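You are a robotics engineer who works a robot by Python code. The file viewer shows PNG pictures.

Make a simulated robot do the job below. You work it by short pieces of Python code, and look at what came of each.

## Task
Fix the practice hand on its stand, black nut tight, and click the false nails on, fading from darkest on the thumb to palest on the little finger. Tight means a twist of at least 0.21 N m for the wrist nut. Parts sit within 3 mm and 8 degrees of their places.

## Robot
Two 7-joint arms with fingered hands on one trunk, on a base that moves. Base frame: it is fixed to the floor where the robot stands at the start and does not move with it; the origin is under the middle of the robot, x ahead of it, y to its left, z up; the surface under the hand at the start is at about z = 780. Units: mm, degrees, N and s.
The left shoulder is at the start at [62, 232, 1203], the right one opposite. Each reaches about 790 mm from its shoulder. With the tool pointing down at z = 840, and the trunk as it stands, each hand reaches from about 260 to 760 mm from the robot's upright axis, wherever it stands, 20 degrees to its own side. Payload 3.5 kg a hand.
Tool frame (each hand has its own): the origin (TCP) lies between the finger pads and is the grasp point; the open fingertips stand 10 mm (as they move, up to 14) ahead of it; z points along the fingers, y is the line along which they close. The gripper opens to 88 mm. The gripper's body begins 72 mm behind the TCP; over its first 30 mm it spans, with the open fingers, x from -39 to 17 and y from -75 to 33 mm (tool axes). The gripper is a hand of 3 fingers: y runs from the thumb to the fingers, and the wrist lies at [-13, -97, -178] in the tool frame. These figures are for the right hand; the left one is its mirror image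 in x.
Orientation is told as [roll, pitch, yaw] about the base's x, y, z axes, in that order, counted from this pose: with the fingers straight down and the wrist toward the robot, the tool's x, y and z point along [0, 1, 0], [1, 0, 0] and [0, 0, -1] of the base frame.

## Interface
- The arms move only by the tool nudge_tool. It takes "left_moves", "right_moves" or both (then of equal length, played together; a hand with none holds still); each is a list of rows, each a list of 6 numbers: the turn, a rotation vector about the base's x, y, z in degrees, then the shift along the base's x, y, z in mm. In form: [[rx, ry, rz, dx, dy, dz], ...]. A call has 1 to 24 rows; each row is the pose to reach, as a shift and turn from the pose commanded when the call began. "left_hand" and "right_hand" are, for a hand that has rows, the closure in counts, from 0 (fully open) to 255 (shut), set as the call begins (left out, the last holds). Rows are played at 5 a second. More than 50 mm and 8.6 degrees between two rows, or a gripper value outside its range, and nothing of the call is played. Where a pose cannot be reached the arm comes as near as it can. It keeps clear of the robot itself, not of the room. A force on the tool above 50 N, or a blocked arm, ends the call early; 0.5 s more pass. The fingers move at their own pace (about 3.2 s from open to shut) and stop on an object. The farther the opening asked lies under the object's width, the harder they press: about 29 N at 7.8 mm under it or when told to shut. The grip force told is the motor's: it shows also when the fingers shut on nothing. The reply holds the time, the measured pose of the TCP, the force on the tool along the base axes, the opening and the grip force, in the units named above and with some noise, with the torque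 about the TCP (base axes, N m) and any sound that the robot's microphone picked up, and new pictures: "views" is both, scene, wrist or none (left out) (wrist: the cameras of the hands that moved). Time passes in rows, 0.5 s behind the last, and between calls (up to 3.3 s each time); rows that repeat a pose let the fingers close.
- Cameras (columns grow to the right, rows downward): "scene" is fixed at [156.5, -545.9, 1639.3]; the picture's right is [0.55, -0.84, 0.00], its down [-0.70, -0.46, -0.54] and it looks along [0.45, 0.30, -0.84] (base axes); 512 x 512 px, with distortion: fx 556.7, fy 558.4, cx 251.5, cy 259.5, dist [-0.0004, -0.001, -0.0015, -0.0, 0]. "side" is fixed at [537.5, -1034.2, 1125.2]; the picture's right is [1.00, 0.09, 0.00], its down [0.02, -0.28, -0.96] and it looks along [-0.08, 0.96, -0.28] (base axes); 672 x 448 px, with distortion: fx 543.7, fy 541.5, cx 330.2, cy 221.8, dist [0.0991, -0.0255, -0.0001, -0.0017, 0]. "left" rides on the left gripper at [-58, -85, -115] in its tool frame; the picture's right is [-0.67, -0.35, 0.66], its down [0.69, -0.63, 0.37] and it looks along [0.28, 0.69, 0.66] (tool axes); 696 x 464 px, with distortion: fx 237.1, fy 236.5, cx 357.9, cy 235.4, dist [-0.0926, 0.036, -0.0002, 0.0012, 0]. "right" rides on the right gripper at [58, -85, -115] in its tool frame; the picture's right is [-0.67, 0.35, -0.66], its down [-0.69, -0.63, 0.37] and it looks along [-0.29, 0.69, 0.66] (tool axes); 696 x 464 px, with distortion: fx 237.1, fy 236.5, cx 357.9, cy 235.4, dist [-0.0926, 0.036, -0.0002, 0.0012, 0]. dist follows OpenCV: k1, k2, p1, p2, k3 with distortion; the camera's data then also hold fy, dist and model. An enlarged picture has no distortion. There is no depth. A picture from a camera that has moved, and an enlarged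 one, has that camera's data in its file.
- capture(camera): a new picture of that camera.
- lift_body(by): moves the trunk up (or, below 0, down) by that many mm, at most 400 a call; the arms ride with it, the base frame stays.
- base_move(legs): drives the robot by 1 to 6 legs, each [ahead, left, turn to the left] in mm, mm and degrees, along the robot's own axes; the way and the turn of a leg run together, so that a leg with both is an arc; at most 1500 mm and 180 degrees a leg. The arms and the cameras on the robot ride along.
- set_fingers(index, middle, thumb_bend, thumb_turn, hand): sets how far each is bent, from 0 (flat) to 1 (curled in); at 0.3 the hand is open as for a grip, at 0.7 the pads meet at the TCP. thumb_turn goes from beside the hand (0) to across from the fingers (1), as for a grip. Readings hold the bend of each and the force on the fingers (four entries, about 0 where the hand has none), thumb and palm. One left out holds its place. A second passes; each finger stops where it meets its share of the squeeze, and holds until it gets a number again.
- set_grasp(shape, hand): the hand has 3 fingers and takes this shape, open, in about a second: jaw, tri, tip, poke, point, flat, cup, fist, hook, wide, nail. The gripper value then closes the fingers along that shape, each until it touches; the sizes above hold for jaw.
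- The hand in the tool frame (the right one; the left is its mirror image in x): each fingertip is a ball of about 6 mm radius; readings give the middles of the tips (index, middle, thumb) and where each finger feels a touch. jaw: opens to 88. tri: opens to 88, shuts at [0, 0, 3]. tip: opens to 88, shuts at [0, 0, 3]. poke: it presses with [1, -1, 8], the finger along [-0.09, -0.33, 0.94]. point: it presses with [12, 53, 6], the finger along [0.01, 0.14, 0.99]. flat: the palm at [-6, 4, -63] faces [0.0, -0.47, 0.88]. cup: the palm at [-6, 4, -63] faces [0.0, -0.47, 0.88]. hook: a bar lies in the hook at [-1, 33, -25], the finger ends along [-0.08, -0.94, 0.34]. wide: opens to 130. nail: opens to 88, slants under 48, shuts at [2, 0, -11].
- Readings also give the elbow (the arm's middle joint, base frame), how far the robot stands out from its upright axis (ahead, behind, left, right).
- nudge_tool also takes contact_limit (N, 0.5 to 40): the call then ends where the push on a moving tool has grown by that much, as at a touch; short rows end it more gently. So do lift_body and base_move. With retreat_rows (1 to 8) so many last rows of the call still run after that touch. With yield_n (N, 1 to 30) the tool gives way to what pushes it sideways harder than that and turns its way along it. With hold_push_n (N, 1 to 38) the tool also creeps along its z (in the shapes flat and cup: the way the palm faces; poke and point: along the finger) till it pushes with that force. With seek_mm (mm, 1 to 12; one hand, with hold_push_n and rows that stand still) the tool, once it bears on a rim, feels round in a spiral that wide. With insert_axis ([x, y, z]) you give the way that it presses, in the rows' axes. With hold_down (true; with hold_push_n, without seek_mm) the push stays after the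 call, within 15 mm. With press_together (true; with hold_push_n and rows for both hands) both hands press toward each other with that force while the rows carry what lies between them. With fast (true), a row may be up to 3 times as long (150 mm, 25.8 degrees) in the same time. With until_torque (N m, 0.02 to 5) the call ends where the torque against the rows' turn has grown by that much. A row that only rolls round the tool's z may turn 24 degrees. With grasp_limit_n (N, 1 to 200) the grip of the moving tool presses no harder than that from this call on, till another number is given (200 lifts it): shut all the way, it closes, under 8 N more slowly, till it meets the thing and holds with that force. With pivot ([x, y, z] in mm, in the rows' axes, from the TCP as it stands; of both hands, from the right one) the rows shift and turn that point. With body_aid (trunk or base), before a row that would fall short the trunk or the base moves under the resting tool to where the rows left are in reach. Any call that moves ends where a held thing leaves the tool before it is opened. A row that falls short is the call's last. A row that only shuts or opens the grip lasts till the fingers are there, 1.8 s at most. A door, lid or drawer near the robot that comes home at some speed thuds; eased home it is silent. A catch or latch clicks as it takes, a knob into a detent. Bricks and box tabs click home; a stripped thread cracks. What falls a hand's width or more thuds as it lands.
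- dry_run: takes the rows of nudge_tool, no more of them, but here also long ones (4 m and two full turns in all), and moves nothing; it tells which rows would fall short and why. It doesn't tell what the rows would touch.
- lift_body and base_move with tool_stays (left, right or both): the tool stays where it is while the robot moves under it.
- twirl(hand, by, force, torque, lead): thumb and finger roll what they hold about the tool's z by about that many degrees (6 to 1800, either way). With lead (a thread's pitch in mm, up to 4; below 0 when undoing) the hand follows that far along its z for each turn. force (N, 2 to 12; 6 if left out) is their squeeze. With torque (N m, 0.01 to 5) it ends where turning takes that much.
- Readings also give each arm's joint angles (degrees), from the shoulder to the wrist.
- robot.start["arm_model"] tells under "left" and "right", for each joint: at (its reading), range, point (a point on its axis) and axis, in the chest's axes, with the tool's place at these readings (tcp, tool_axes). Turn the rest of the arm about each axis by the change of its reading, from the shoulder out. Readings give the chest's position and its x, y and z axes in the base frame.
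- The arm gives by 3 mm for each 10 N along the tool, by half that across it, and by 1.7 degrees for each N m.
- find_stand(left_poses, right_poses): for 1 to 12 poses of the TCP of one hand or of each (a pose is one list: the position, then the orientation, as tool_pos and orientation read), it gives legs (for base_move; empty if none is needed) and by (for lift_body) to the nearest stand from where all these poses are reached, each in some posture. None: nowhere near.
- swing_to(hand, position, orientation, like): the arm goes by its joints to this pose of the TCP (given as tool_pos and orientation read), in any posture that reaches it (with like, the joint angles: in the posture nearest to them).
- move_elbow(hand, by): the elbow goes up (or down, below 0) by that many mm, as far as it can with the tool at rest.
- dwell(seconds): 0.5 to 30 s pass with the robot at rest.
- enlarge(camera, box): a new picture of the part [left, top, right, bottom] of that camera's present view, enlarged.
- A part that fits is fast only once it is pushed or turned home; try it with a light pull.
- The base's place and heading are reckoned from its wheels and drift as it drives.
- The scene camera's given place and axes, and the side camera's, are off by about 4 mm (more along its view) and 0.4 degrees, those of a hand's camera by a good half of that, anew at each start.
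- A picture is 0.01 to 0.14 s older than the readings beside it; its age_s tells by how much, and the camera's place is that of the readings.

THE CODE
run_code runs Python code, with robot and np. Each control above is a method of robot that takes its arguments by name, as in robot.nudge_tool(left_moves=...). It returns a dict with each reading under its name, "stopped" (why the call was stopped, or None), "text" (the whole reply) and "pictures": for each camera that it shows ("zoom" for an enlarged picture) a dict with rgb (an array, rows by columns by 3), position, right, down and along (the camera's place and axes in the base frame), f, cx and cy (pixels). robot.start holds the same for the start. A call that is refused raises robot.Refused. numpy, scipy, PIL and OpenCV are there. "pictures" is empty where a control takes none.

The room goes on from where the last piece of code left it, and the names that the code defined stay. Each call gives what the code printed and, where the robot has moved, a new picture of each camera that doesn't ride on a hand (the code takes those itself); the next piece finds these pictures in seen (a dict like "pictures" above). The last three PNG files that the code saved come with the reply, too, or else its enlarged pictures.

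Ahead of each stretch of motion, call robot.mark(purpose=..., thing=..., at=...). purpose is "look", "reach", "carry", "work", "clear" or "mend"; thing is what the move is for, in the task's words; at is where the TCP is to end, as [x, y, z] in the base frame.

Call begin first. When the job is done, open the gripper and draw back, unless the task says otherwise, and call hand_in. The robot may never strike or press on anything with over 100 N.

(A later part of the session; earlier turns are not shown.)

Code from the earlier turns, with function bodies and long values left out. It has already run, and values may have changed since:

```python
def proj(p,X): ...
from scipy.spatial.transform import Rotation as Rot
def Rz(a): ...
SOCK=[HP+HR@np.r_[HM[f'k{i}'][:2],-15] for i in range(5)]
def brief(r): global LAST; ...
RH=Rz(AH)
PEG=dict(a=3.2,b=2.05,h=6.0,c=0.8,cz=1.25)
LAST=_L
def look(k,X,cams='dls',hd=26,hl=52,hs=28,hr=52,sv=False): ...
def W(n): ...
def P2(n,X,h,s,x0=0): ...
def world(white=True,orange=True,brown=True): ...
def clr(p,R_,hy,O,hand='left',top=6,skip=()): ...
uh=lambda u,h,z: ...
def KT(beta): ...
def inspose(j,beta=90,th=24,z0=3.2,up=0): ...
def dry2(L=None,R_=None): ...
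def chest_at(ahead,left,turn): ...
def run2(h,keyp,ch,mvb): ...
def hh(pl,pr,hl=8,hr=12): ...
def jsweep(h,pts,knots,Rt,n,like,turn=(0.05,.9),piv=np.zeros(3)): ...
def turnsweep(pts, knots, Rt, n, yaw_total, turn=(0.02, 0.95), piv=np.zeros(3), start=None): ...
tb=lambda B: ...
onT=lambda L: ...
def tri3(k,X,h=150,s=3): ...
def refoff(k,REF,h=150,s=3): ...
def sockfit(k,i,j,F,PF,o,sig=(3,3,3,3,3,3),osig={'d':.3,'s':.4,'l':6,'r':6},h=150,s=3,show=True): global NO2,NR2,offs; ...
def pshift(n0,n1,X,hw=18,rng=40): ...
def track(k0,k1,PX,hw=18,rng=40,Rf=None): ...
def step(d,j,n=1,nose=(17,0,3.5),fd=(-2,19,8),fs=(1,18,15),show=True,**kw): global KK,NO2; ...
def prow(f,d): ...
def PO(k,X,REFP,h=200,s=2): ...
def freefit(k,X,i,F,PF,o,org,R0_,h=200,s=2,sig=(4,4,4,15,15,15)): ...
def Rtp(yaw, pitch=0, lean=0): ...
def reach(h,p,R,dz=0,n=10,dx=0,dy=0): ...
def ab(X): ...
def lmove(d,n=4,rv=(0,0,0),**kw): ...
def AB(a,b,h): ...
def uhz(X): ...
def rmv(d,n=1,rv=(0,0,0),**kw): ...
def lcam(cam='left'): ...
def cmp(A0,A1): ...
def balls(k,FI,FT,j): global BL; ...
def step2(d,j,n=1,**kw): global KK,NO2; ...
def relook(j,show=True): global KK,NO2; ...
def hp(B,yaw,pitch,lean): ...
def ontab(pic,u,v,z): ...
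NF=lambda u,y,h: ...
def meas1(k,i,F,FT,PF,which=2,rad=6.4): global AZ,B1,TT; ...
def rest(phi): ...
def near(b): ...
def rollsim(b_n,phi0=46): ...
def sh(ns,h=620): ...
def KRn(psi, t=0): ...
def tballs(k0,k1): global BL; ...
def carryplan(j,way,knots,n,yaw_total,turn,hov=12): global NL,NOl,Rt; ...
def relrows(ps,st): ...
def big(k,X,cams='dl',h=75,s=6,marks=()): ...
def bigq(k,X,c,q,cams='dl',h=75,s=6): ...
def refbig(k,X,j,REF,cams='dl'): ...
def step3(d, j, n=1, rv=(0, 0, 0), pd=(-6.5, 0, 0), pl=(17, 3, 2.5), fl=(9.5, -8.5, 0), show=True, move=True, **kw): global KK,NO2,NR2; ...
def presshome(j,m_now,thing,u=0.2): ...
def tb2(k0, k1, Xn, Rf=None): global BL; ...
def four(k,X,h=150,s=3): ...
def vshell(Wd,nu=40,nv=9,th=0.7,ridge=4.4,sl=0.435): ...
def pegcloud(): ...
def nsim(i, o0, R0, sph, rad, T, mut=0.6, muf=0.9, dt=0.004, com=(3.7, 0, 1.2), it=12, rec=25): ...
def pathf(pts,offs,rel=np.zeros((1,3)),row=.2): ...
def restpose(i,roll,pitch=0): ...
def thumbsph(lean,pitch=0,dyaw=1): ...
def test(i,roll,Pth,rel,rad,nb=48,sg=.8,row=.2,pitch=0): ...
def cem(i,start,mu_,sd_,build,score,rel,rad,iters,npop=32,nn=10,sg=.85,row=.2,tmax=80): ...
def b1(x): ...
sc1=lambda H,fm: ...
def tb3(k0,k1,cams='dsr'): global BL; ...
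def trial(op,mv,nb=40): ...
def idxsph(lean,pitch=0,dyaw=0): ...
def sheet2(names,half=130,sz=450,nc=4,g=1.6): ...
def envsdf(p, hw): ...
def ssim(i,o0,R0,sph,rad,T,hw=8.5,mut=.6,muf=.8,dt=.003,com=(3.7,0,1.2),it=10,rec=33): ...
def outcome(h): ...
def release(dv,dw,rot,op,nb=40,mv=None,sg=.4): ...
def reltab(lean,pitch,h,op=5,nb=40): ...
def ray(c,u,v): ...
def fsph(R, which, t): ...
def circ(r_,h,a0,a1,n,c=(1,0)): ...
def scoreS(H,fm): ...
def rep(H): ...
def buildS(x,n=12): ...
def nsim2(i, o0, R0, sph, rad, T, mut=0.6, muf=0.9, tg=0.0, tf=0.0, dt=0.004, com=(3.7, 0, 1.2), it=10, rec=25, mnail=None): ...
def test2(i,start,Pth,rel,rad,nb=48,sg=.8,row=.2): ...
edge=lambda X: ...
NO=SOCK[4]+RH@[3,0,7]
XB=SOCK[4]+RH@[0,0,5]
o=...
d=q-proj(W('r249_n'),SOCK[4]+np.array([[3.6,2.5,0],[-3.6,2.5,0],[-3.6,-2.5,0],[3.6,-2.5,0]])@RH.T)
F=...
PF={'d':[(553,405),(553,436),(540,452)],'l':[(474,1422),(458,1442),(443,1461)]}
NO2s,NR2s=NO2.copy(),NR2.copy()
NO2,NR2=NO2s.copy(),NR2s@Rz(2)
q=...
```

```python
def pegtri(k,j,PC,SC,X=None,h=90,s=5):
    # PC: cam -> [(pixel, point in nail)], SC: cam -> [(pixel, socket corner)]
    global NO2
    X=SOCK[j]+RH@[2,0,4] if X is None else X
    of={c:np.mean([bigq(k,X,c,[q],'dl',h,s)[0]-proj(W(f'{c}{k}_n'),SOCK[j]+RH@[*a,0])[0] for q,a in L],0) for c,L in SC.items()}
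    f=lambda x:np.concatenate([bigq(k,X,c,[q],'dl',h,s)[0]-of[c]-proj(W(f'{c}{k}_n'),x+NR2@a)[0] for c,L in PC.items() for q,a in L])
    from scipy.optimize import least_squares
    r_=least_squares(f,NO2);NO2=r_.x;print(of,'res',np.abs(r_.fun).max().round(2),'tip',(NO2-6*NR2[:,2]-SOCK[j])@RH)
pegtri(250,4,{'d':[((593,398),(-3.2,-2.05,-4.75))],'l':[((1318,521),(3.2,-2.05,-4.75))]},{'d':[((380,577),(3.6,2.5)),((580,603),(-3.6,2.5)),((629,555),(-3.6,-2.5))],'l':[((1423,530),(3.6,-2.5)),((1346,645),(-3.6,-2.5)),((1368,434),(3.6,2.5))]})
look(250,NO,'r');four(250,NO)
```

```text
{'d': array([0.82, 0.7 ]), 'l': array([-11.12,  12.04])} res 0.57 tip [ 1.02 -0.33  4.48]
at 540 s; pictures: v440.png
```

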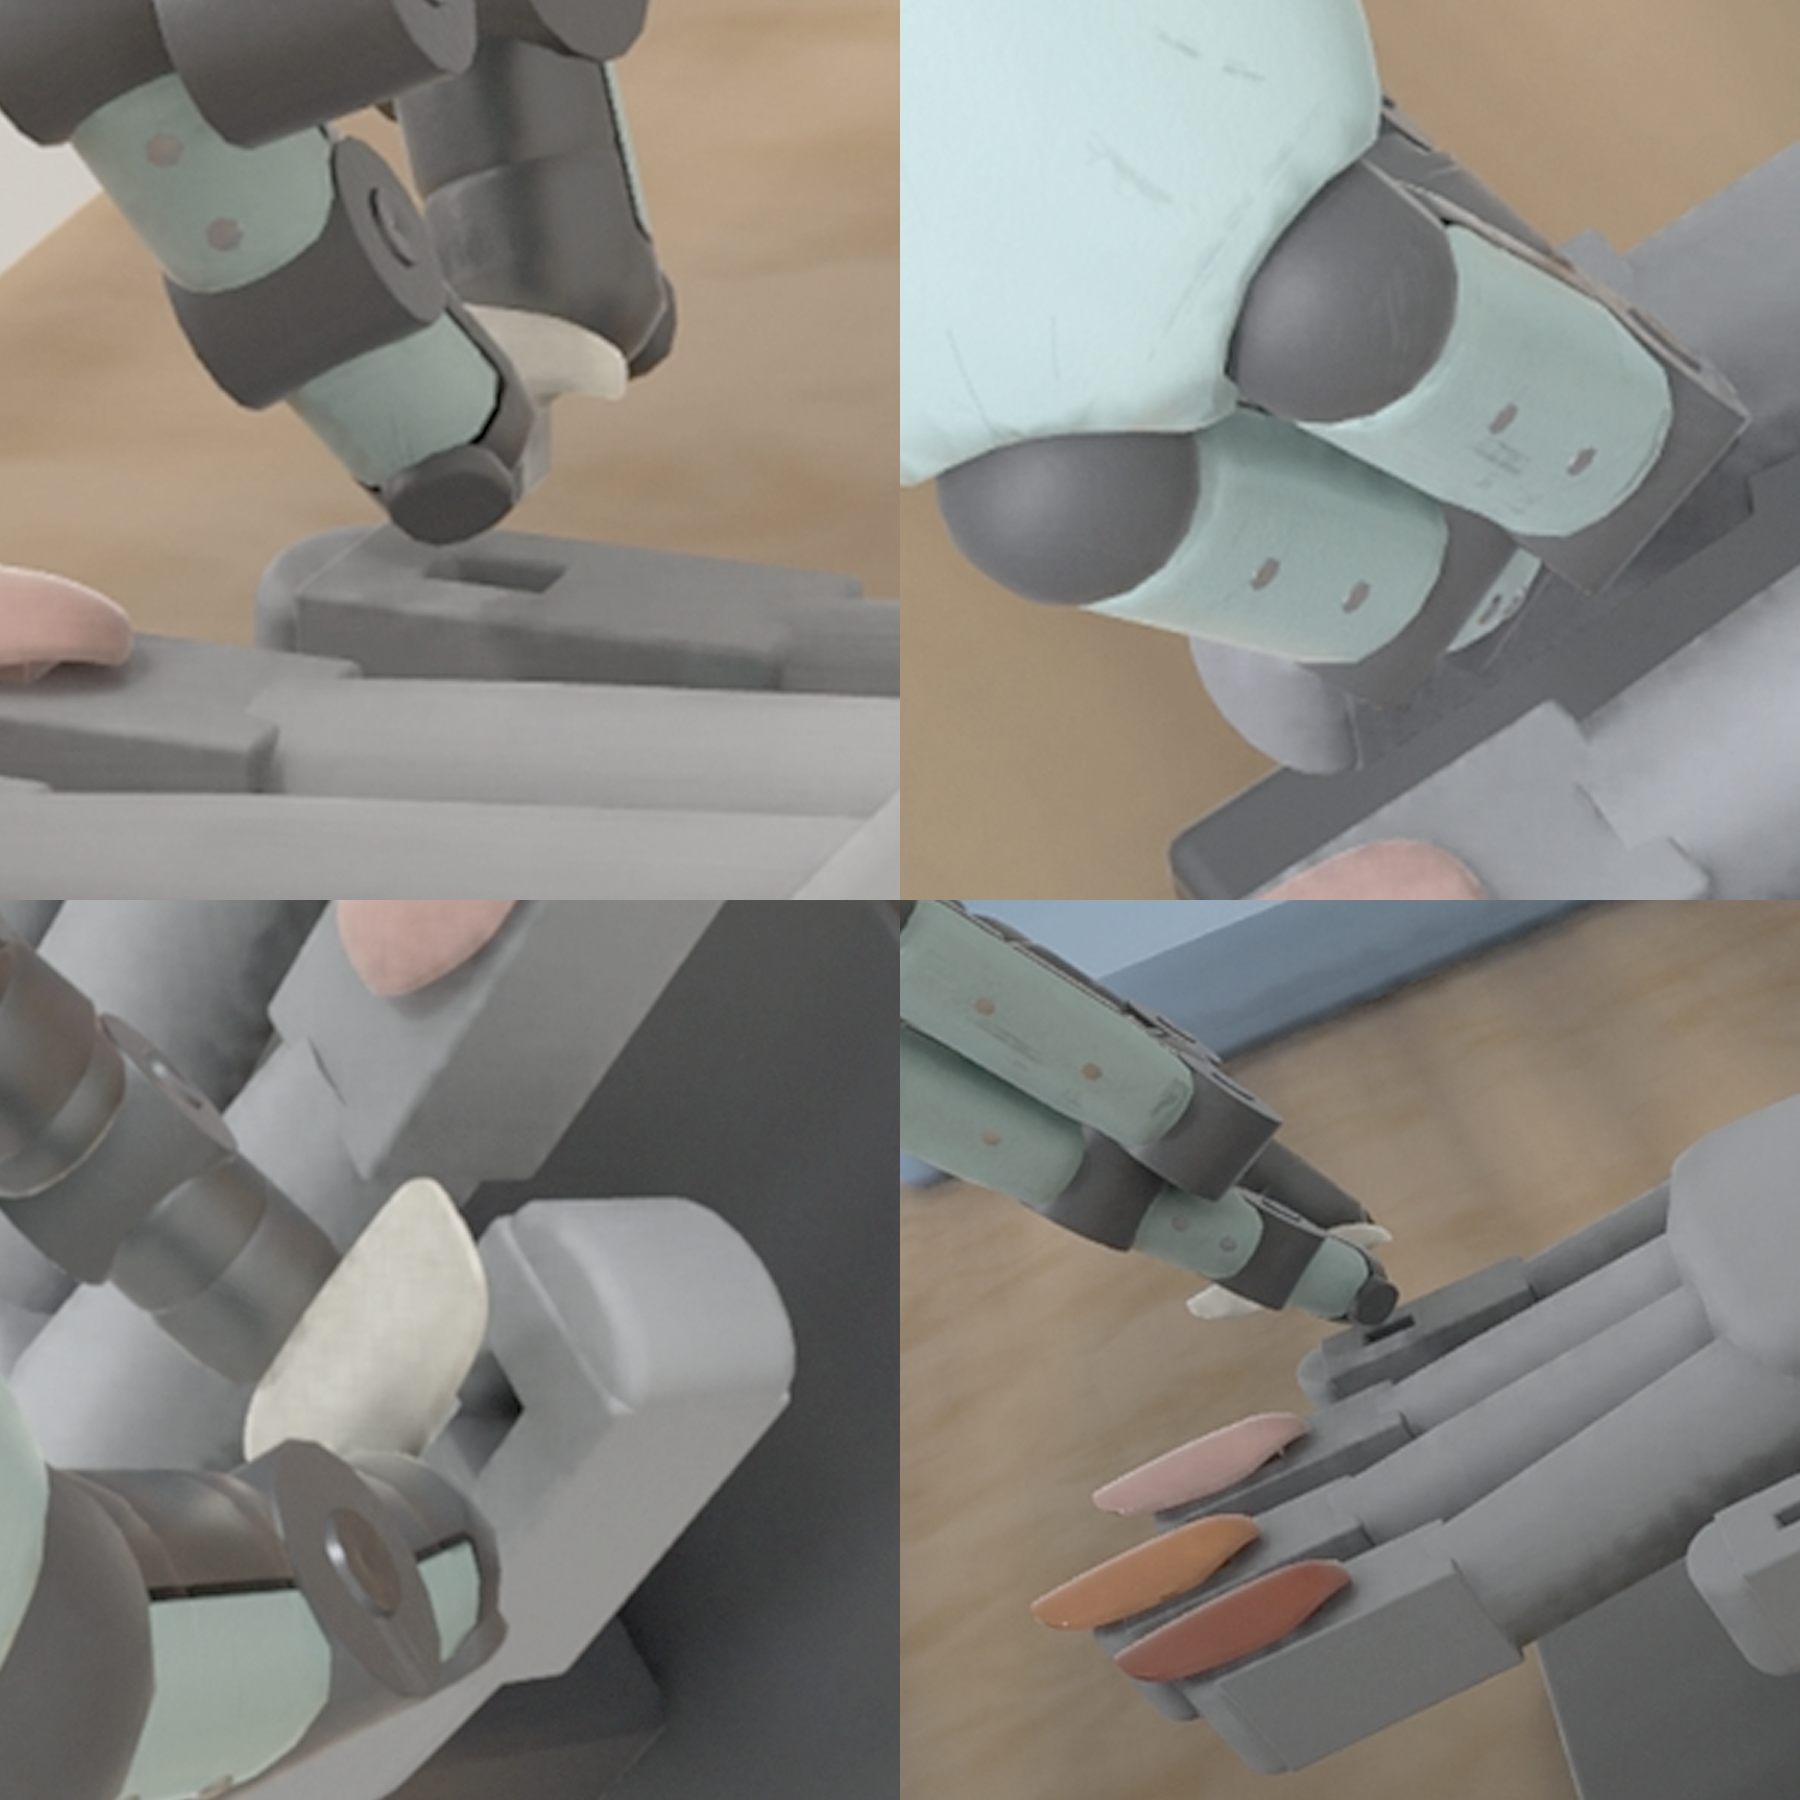

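```python
step3((-1.1,.25,-3.1),4,n=2,pd=(-6.5,0,2.5));print(LAST['chest position'])
```

```text
t: 540.4 | tool_pos: [492.8, -191.0, 859.1] | orientation: [22.0, 2.6, -105.3] | wrist_force: [-0.8, -0.3, -0.4] | ft_torque: [0.02, -0.01, -0.02] | finger_gap: 8.7 | gripper_force: 1.7 | finger forces: [1.5, 0.0, 0.0, 0.0, 1.6, 0.0] | fingertips: [[-1.1, 8.4, 2.7], [6.5, -2.7, -42.0], [0.2, -11.7, 2.2]] | touch: [[-0.1, 4.2, 3.9], -, [-0.4, -6.7, 4.5]] | joint angles: [38.2, 75.5, -63.8, 113.1, -102.8, 32.9, 109.6]
k 251 q 0.98 0.95 0.92 res 0.21 shift [-0.42  1.08 -2.92] origin [0.62 0.72 7.56] tip [0.6  0.75 1.56]
[30.3, -318.6, 1222.2]
at 540 s; pictures: scene, side, v441.png
```

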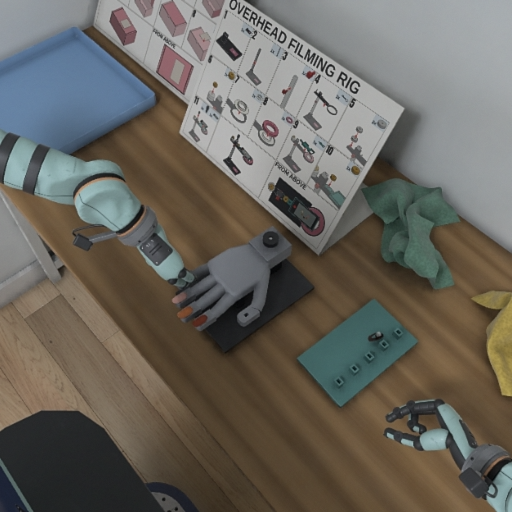

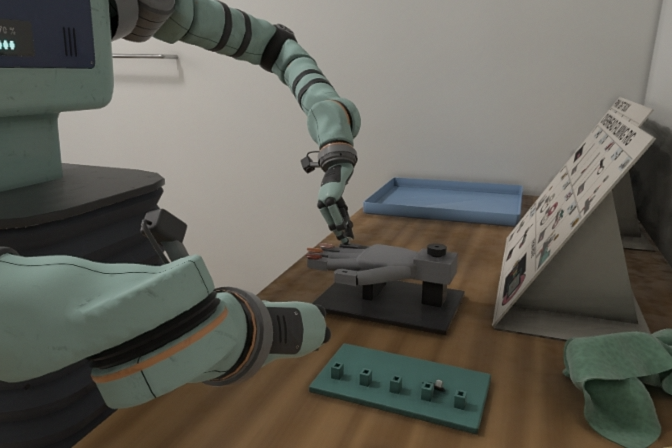

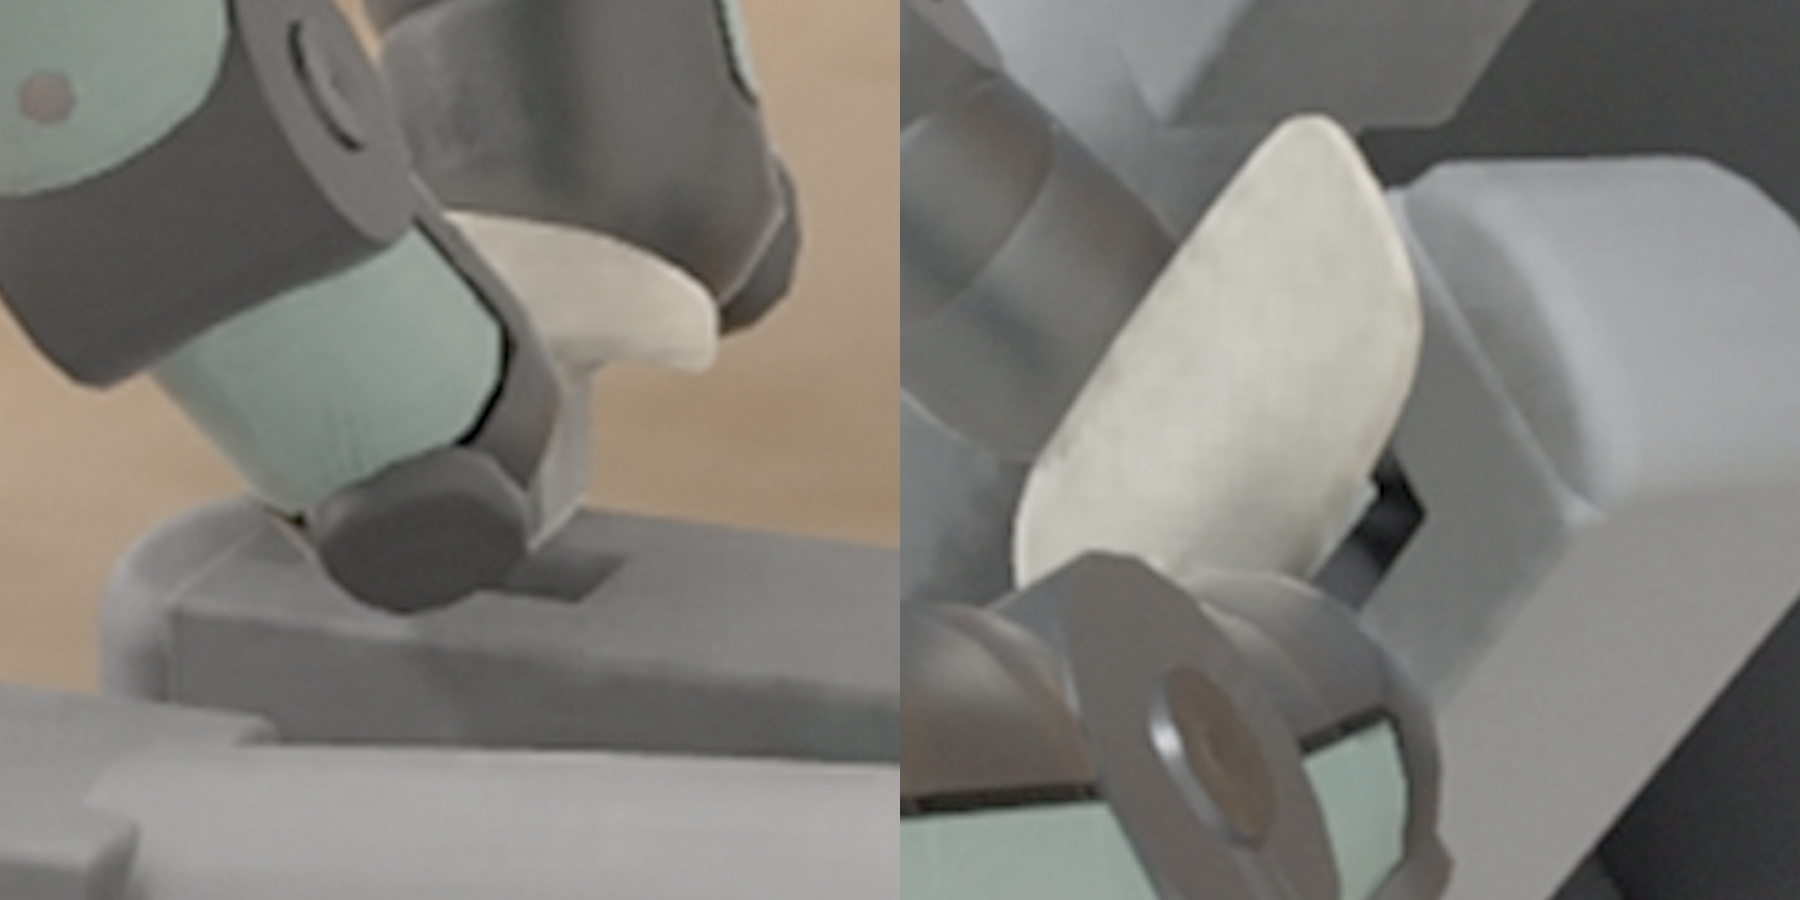

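```python
step3((-.7,-.7,-1.6),4,n=2,pd=(-6.5,0,2.5));print(LAST['chest position'])
```

```text
t: 541.4 | tool_pos: [493.3, -189.6, 858.0] | orientation: [22.0, 2.6, -105.3] | wrist_force: [-1.0, -0.4, -0.5] | ft_torque: [-0.01, -0.02, -0.02] | finger_gap: 8.7 | gripper_force: 1.2 | finger forces: [1.7, 0.1, 0.1, 0.0, 1.5, 0.1] | fingertips: [[-1.1, 8.4, 2.7], [6.5, -2.7, -42.0], [0.2, -11.7, 2.2]] | touch: [[-1.1, 5.1, 3.9], -, [-1.6, -7.1, 4.3]] | joint angles: [38.1, 75.1, -63.9, 112.6, -102.7, 32.8, 109.3]
k 252 q 0.99 0.87 0.98 res 0.05 shift [-1.12  0.33 -2.44] origin [-0.5   1.06  5.12] tip [-0.53  1.09 -0.88]
[30.2, -318.6, 1222.2]
at 541 s; pictures: scene, side, v442.png
```

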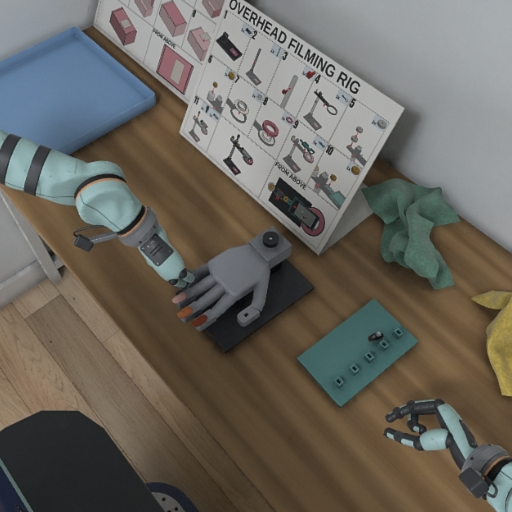

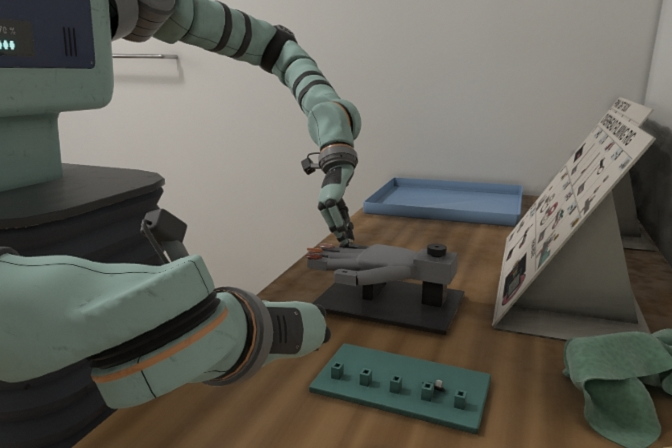

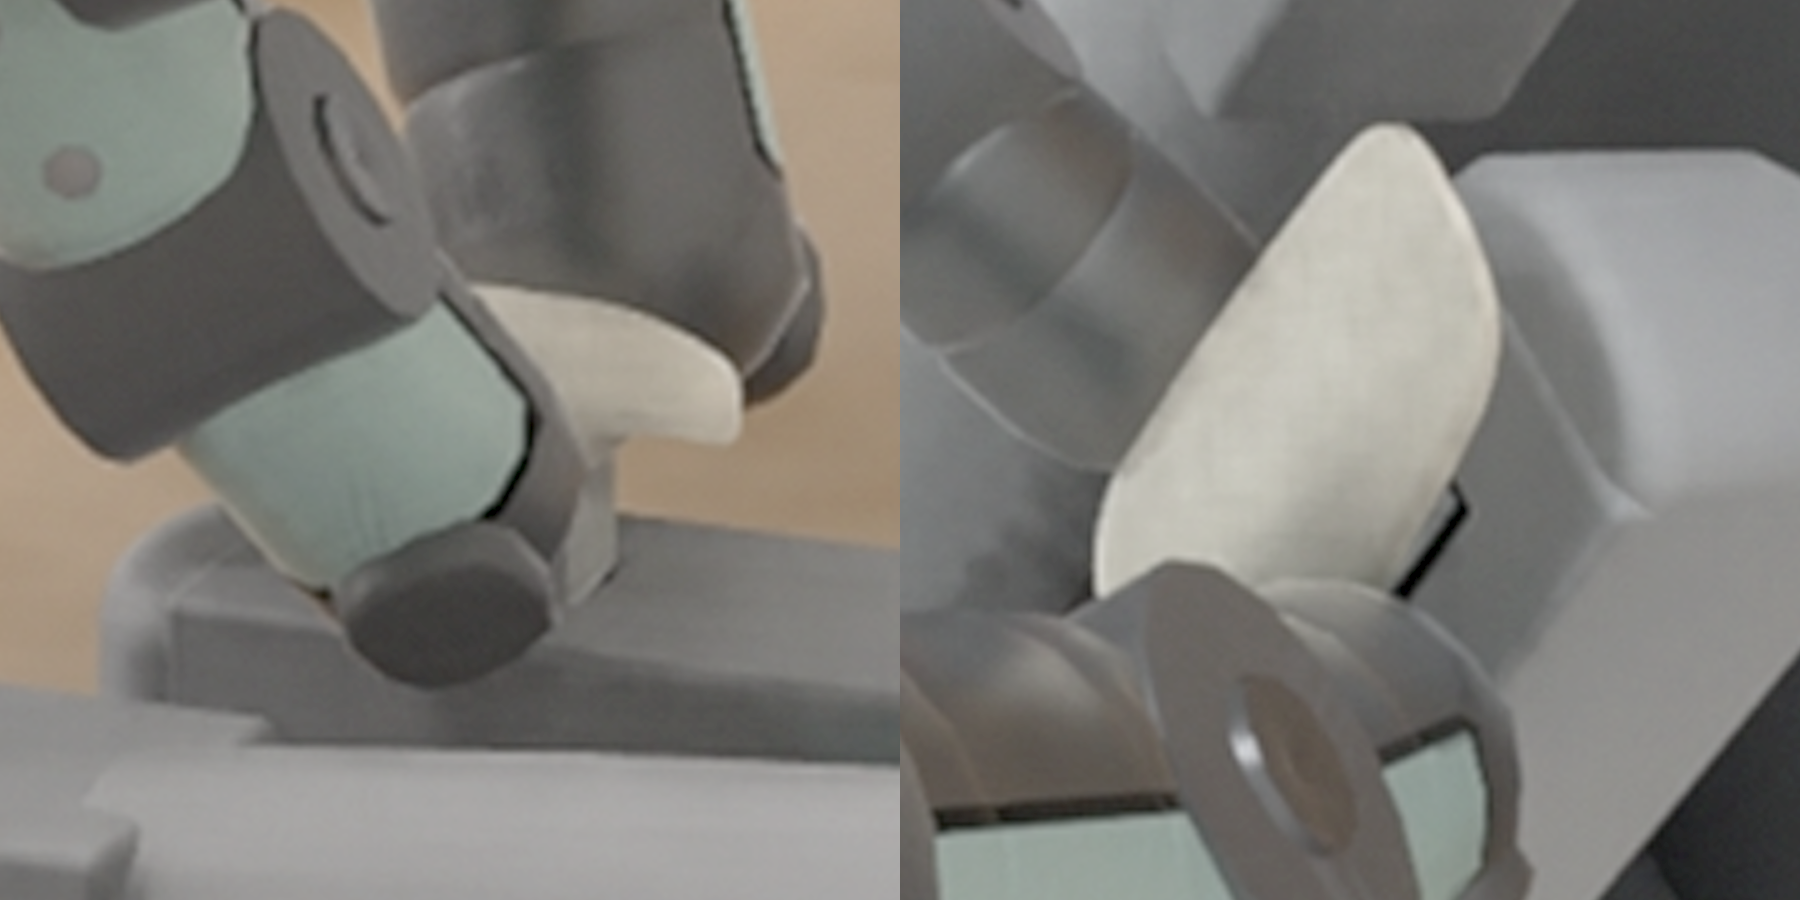

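```python
pegtri(252,4,{'d':[((617,562),(-3.2,-2.05,-4.75))],'l':[((1456,500),(3.2,-2.05,-4.75))]},{'d':[((380,577),(3.6,2.5)),((580,603),(-3.6,2.5)),((629,555),(-3.6,-2.5))],'l':[((1471,510),(3.6,-2.5))]})
big(252,SOCK[4]+RH@[0,-2,1],'dl',40,11)
```

```text
{'d': array([0.82, 0.7 ]), 'l': array([-3.9 ,  7.39])} res 0.57 tip [-0.18  0.29 -1.23]
at 541 s; pictures: v443.png
```

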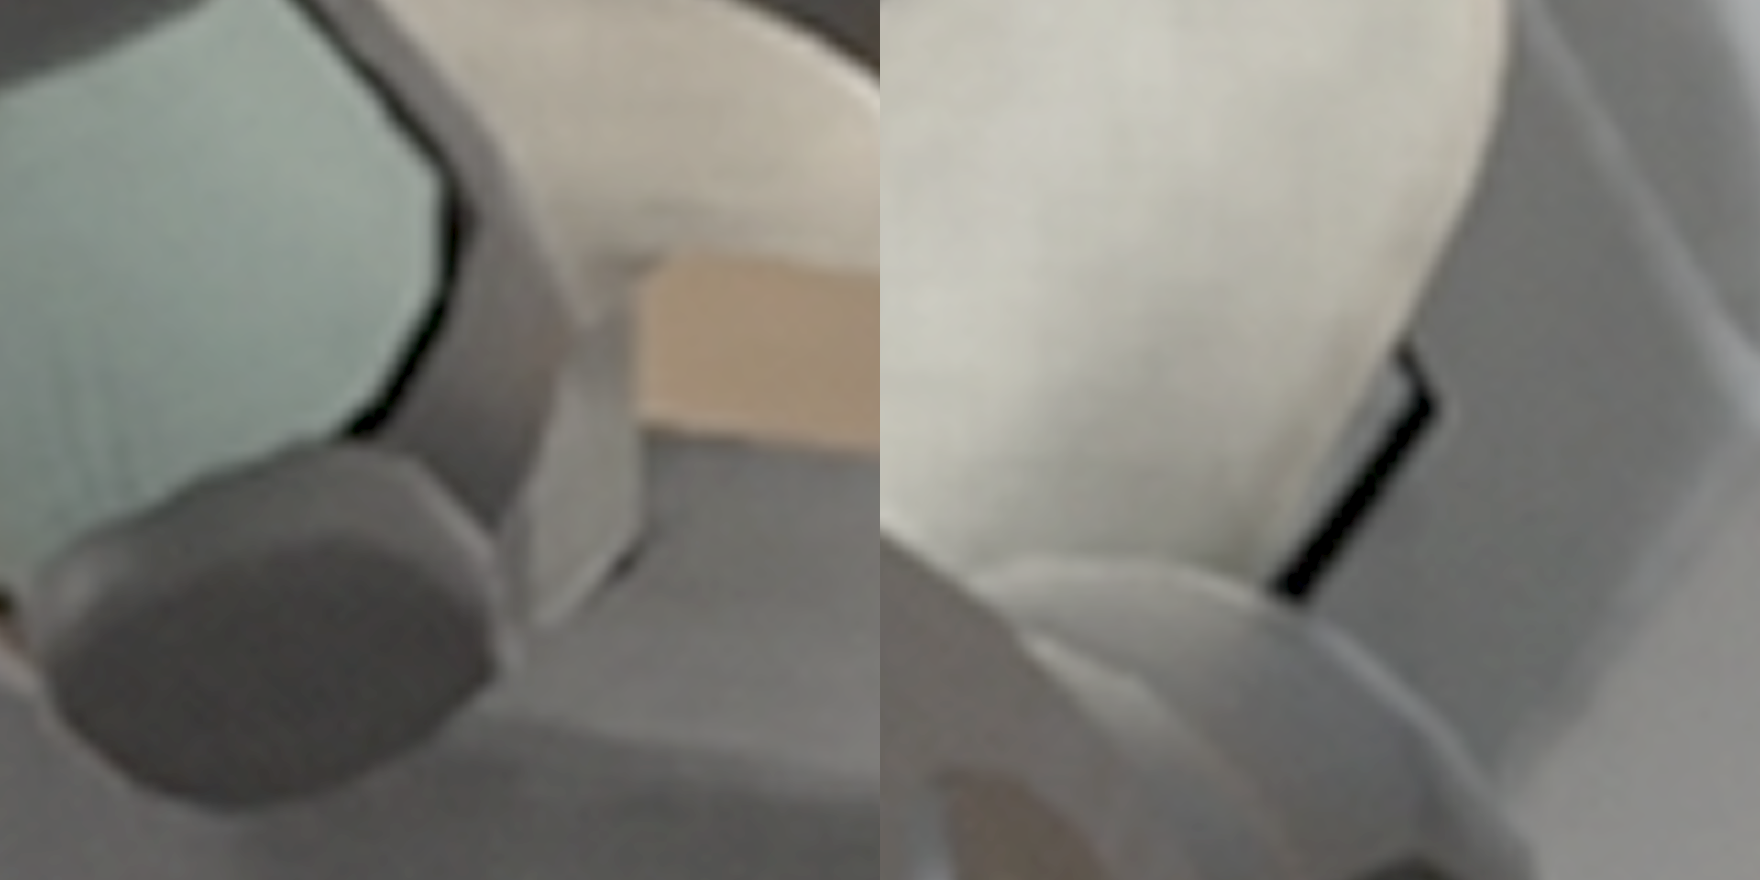

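```python
step3((0.1,-.55,-1.7),4,n=2,pd=(-6.5,0,2.5));print(LAST['chest position'])
```

```text
t: 542.3 | tool_pos: [493.4, -190.4, 855.9] | orientation: [22.0, 2.6, -105.3] | wrist_force: [0.1, -0.5, 0.3] | ft_torque: [-0.02, 0.0, 0.0] | finger_gap: 8.7 | gripper_force: 1.7 | finger forces: [1.7, 0.0, 0.0, 0.0, 1.5, 0.1] | fingertips: [[-1.1, 8.4, 2.7], [6.5, -2.7, -42.0], [0.2, -11.7, 2.2]] | touch: [[-0.9, 5.9, 3.3], -, [-1.3, -7.0, 4.1]] | joint angles: [38.0, 75.0, -63.9, 112.3, -102.6, 32.7, 109.0]
k 253 q 0.98 0.95 0.98 res 0.66 shift [-0.02 -0.42 -1.14] origin [-0.17 -0.16  3.63] tip [-0.2  -0.13 -2.37]
[30.1, -318.7, 1222.2]
at 542 s; pictures: scene, side, v444.png
```

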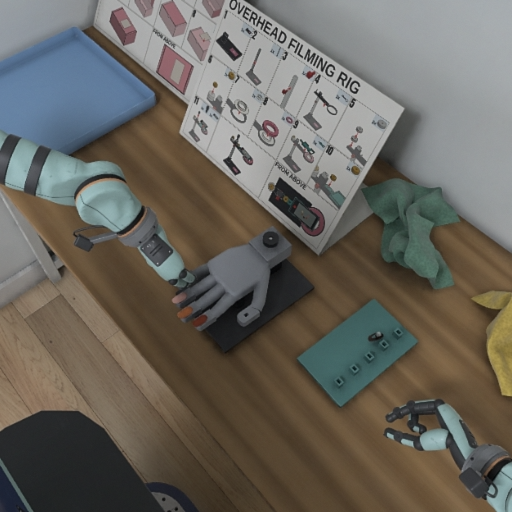

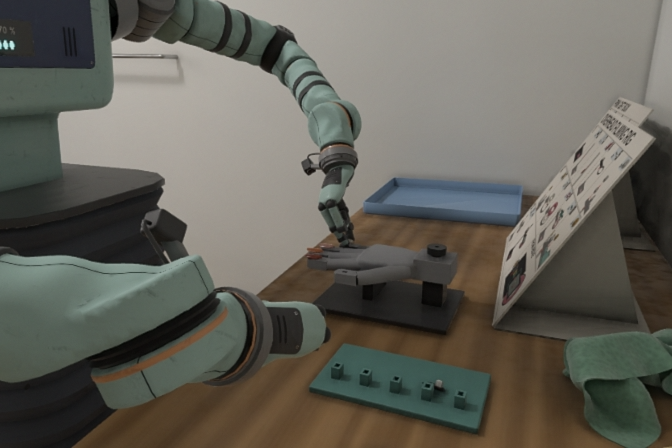

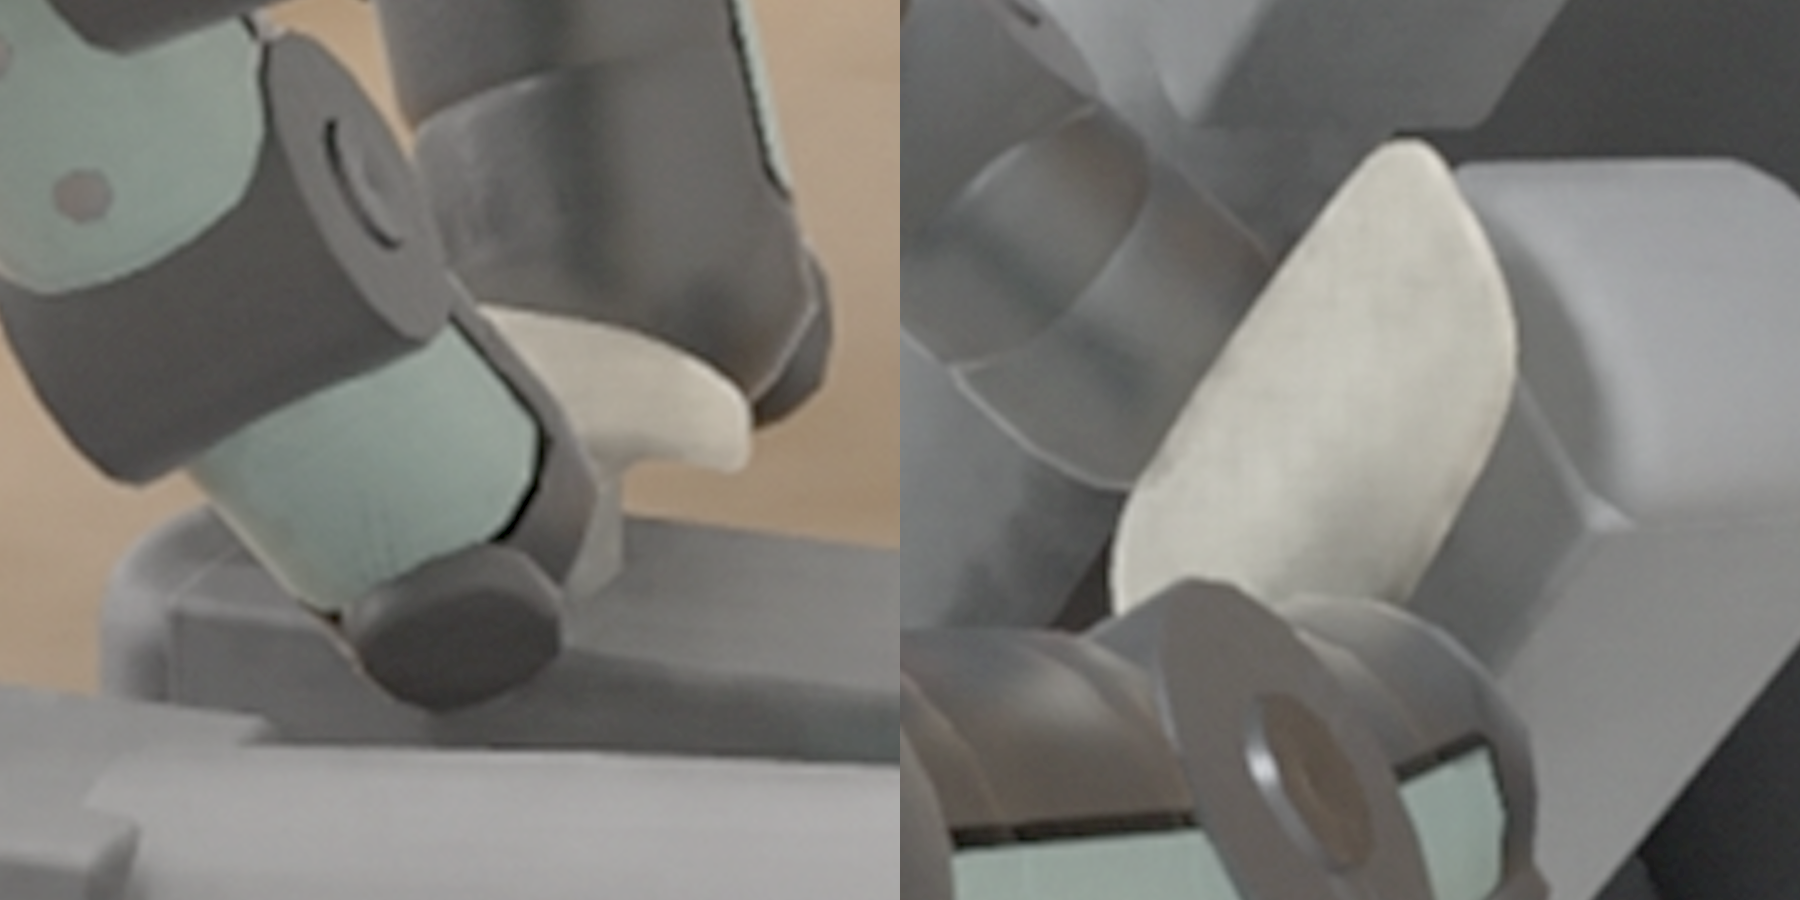

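```python
step3((0.2,0,-1.2),4,n=1,pd=(-6.5,0,2.5));print(LAST['chest position'])
```

```text
t: 542.7 | tool_pos: [494.4, -190.6, 853.6] | orientation: [22.0, 2.6, -105.3] | wrist_force: [-0.5, -0.4, 1.1] | ft_torque: [-0.01, 0.02, 0.0] | finger_gap: 8.7 | gripper_force: 1.4 | finger forces: [2.7, 0.1, 0.1, 0.0, 1.4, 0.0] | fingertips: [[-0.5, 10.1, 3.1], [6.5, -2.7, -42.0], [0.2, -11.7, 2.2]] | touch: [[-1.2, 6.0, 5.0], -, [-0.9, -7.1, 4.2]] | joint angles: [37.8, 74.9, -63.9, 112.2, -102.5, 32.5, 108.8]
k 254 q 0.97 0.97 0.98 res 0.58 shift [ 0.27 -0.04 -1.15] origin [ 0.1  -0.2   2.48] tip [ 0.08 -0.17 -3.52]
[30.1, -318.7, 1222.2]
at 543 s; pictures: scene, side, v445.png
```

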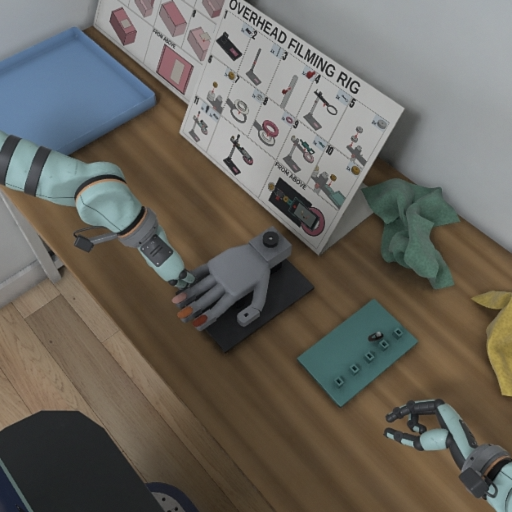

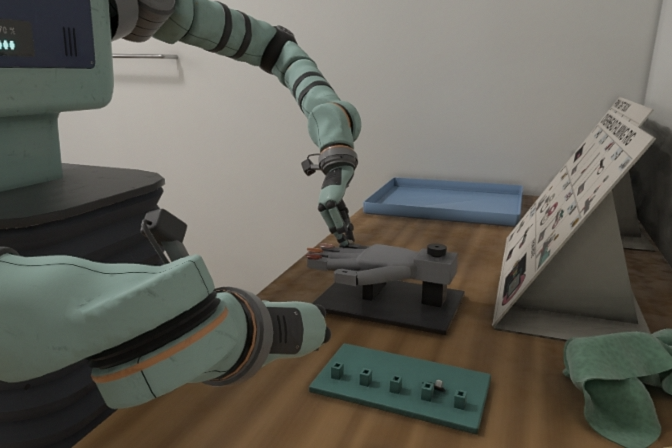

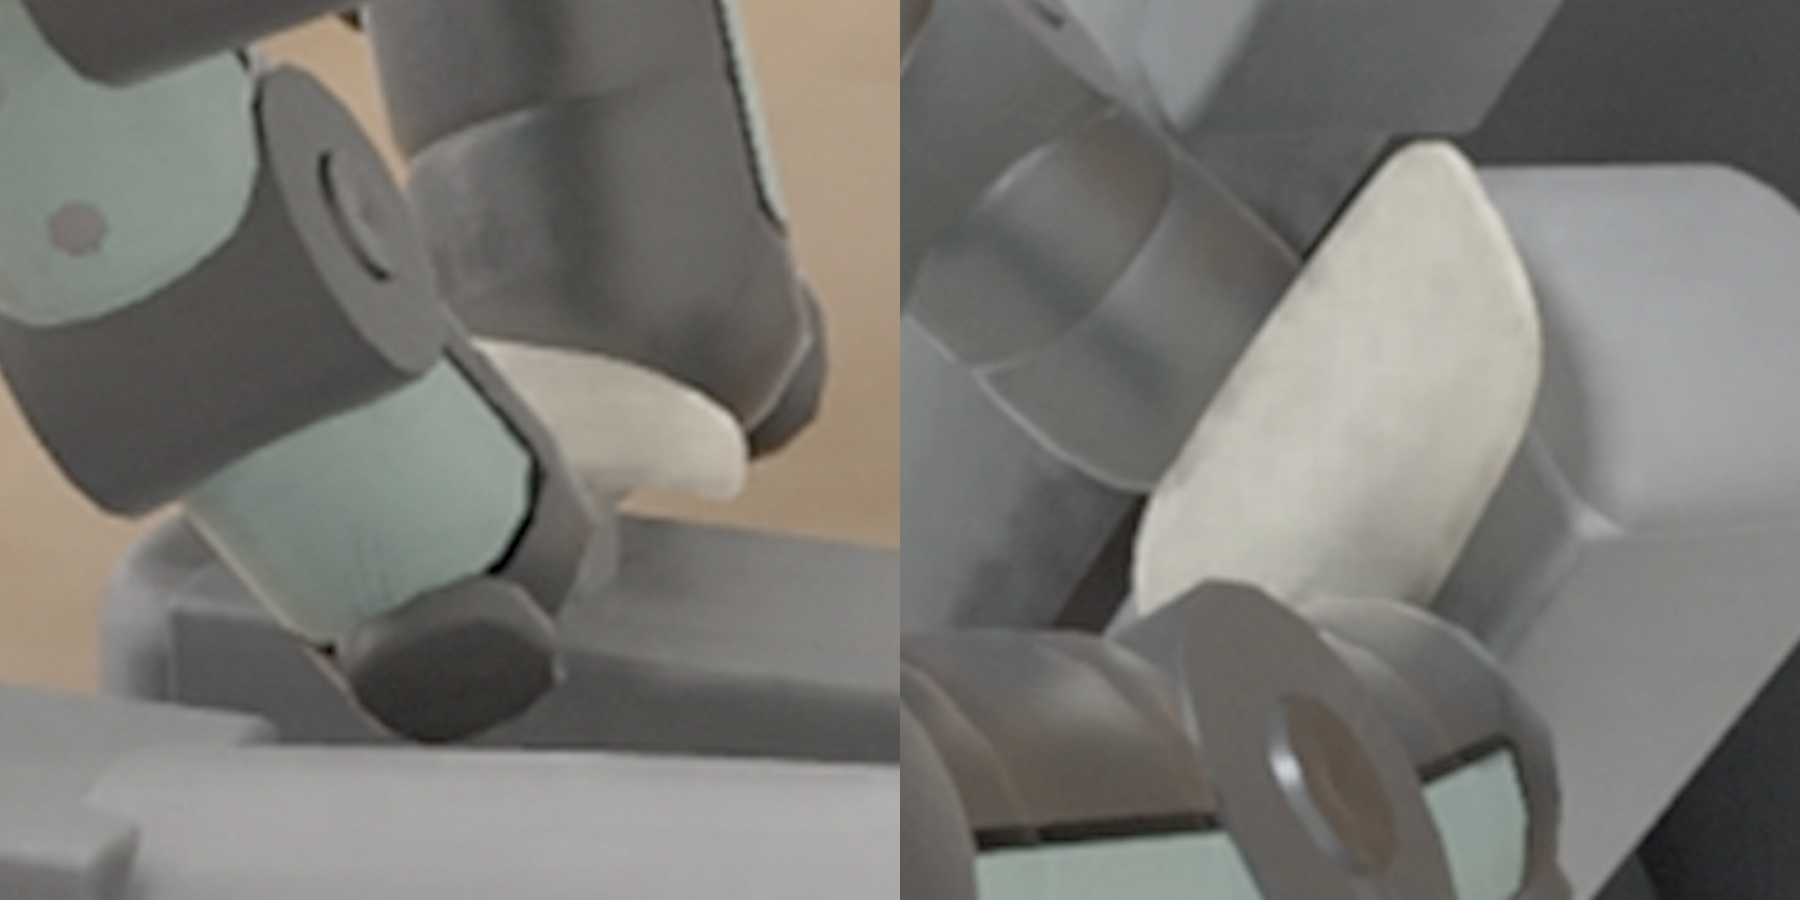

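```python
robot.mark(purpose='clear',thing='white false nail',at=(SOCK[4]+[0,0,25]).round(1).tolist())
r=robot.nudge_tool(left_moves=[[0]*6],left_hand=207,grasp_limit_n=1.6);brief(r)
look(255,NO,'dls',hd=24,hs=28,hl=60);KK=255;big(255,SOCK[4]+RH@[2,0,4],'dl',90,5)
```

```text
t: 543.8 | tool_pos: [494.5, -190.4, 853.2] | orientation: [22.0, 2.6, -105.3] | wrist_force: [0.1, 0.1, -0.6] | mean force: [0.17, -0.28, 0.66] | ft_torque: [-0.01, 0.01, 0.0] | finger_gap: 14.4 | gripper_force: 0.0 | finger forces: [0.2, 0.0, 0.0, 0.0, 0.0, 0.1] | fingertips: [[0.2, 13.8, 3.8], [6.9, -3.0, -40.0], [-0.6, -14.3, 2.7]] | joint angles: [37.8, 74.9, -64.0, 112.2, -102.6, 32.5, 108.8]
at 544 s; pictures: scene, side, v446.png
```

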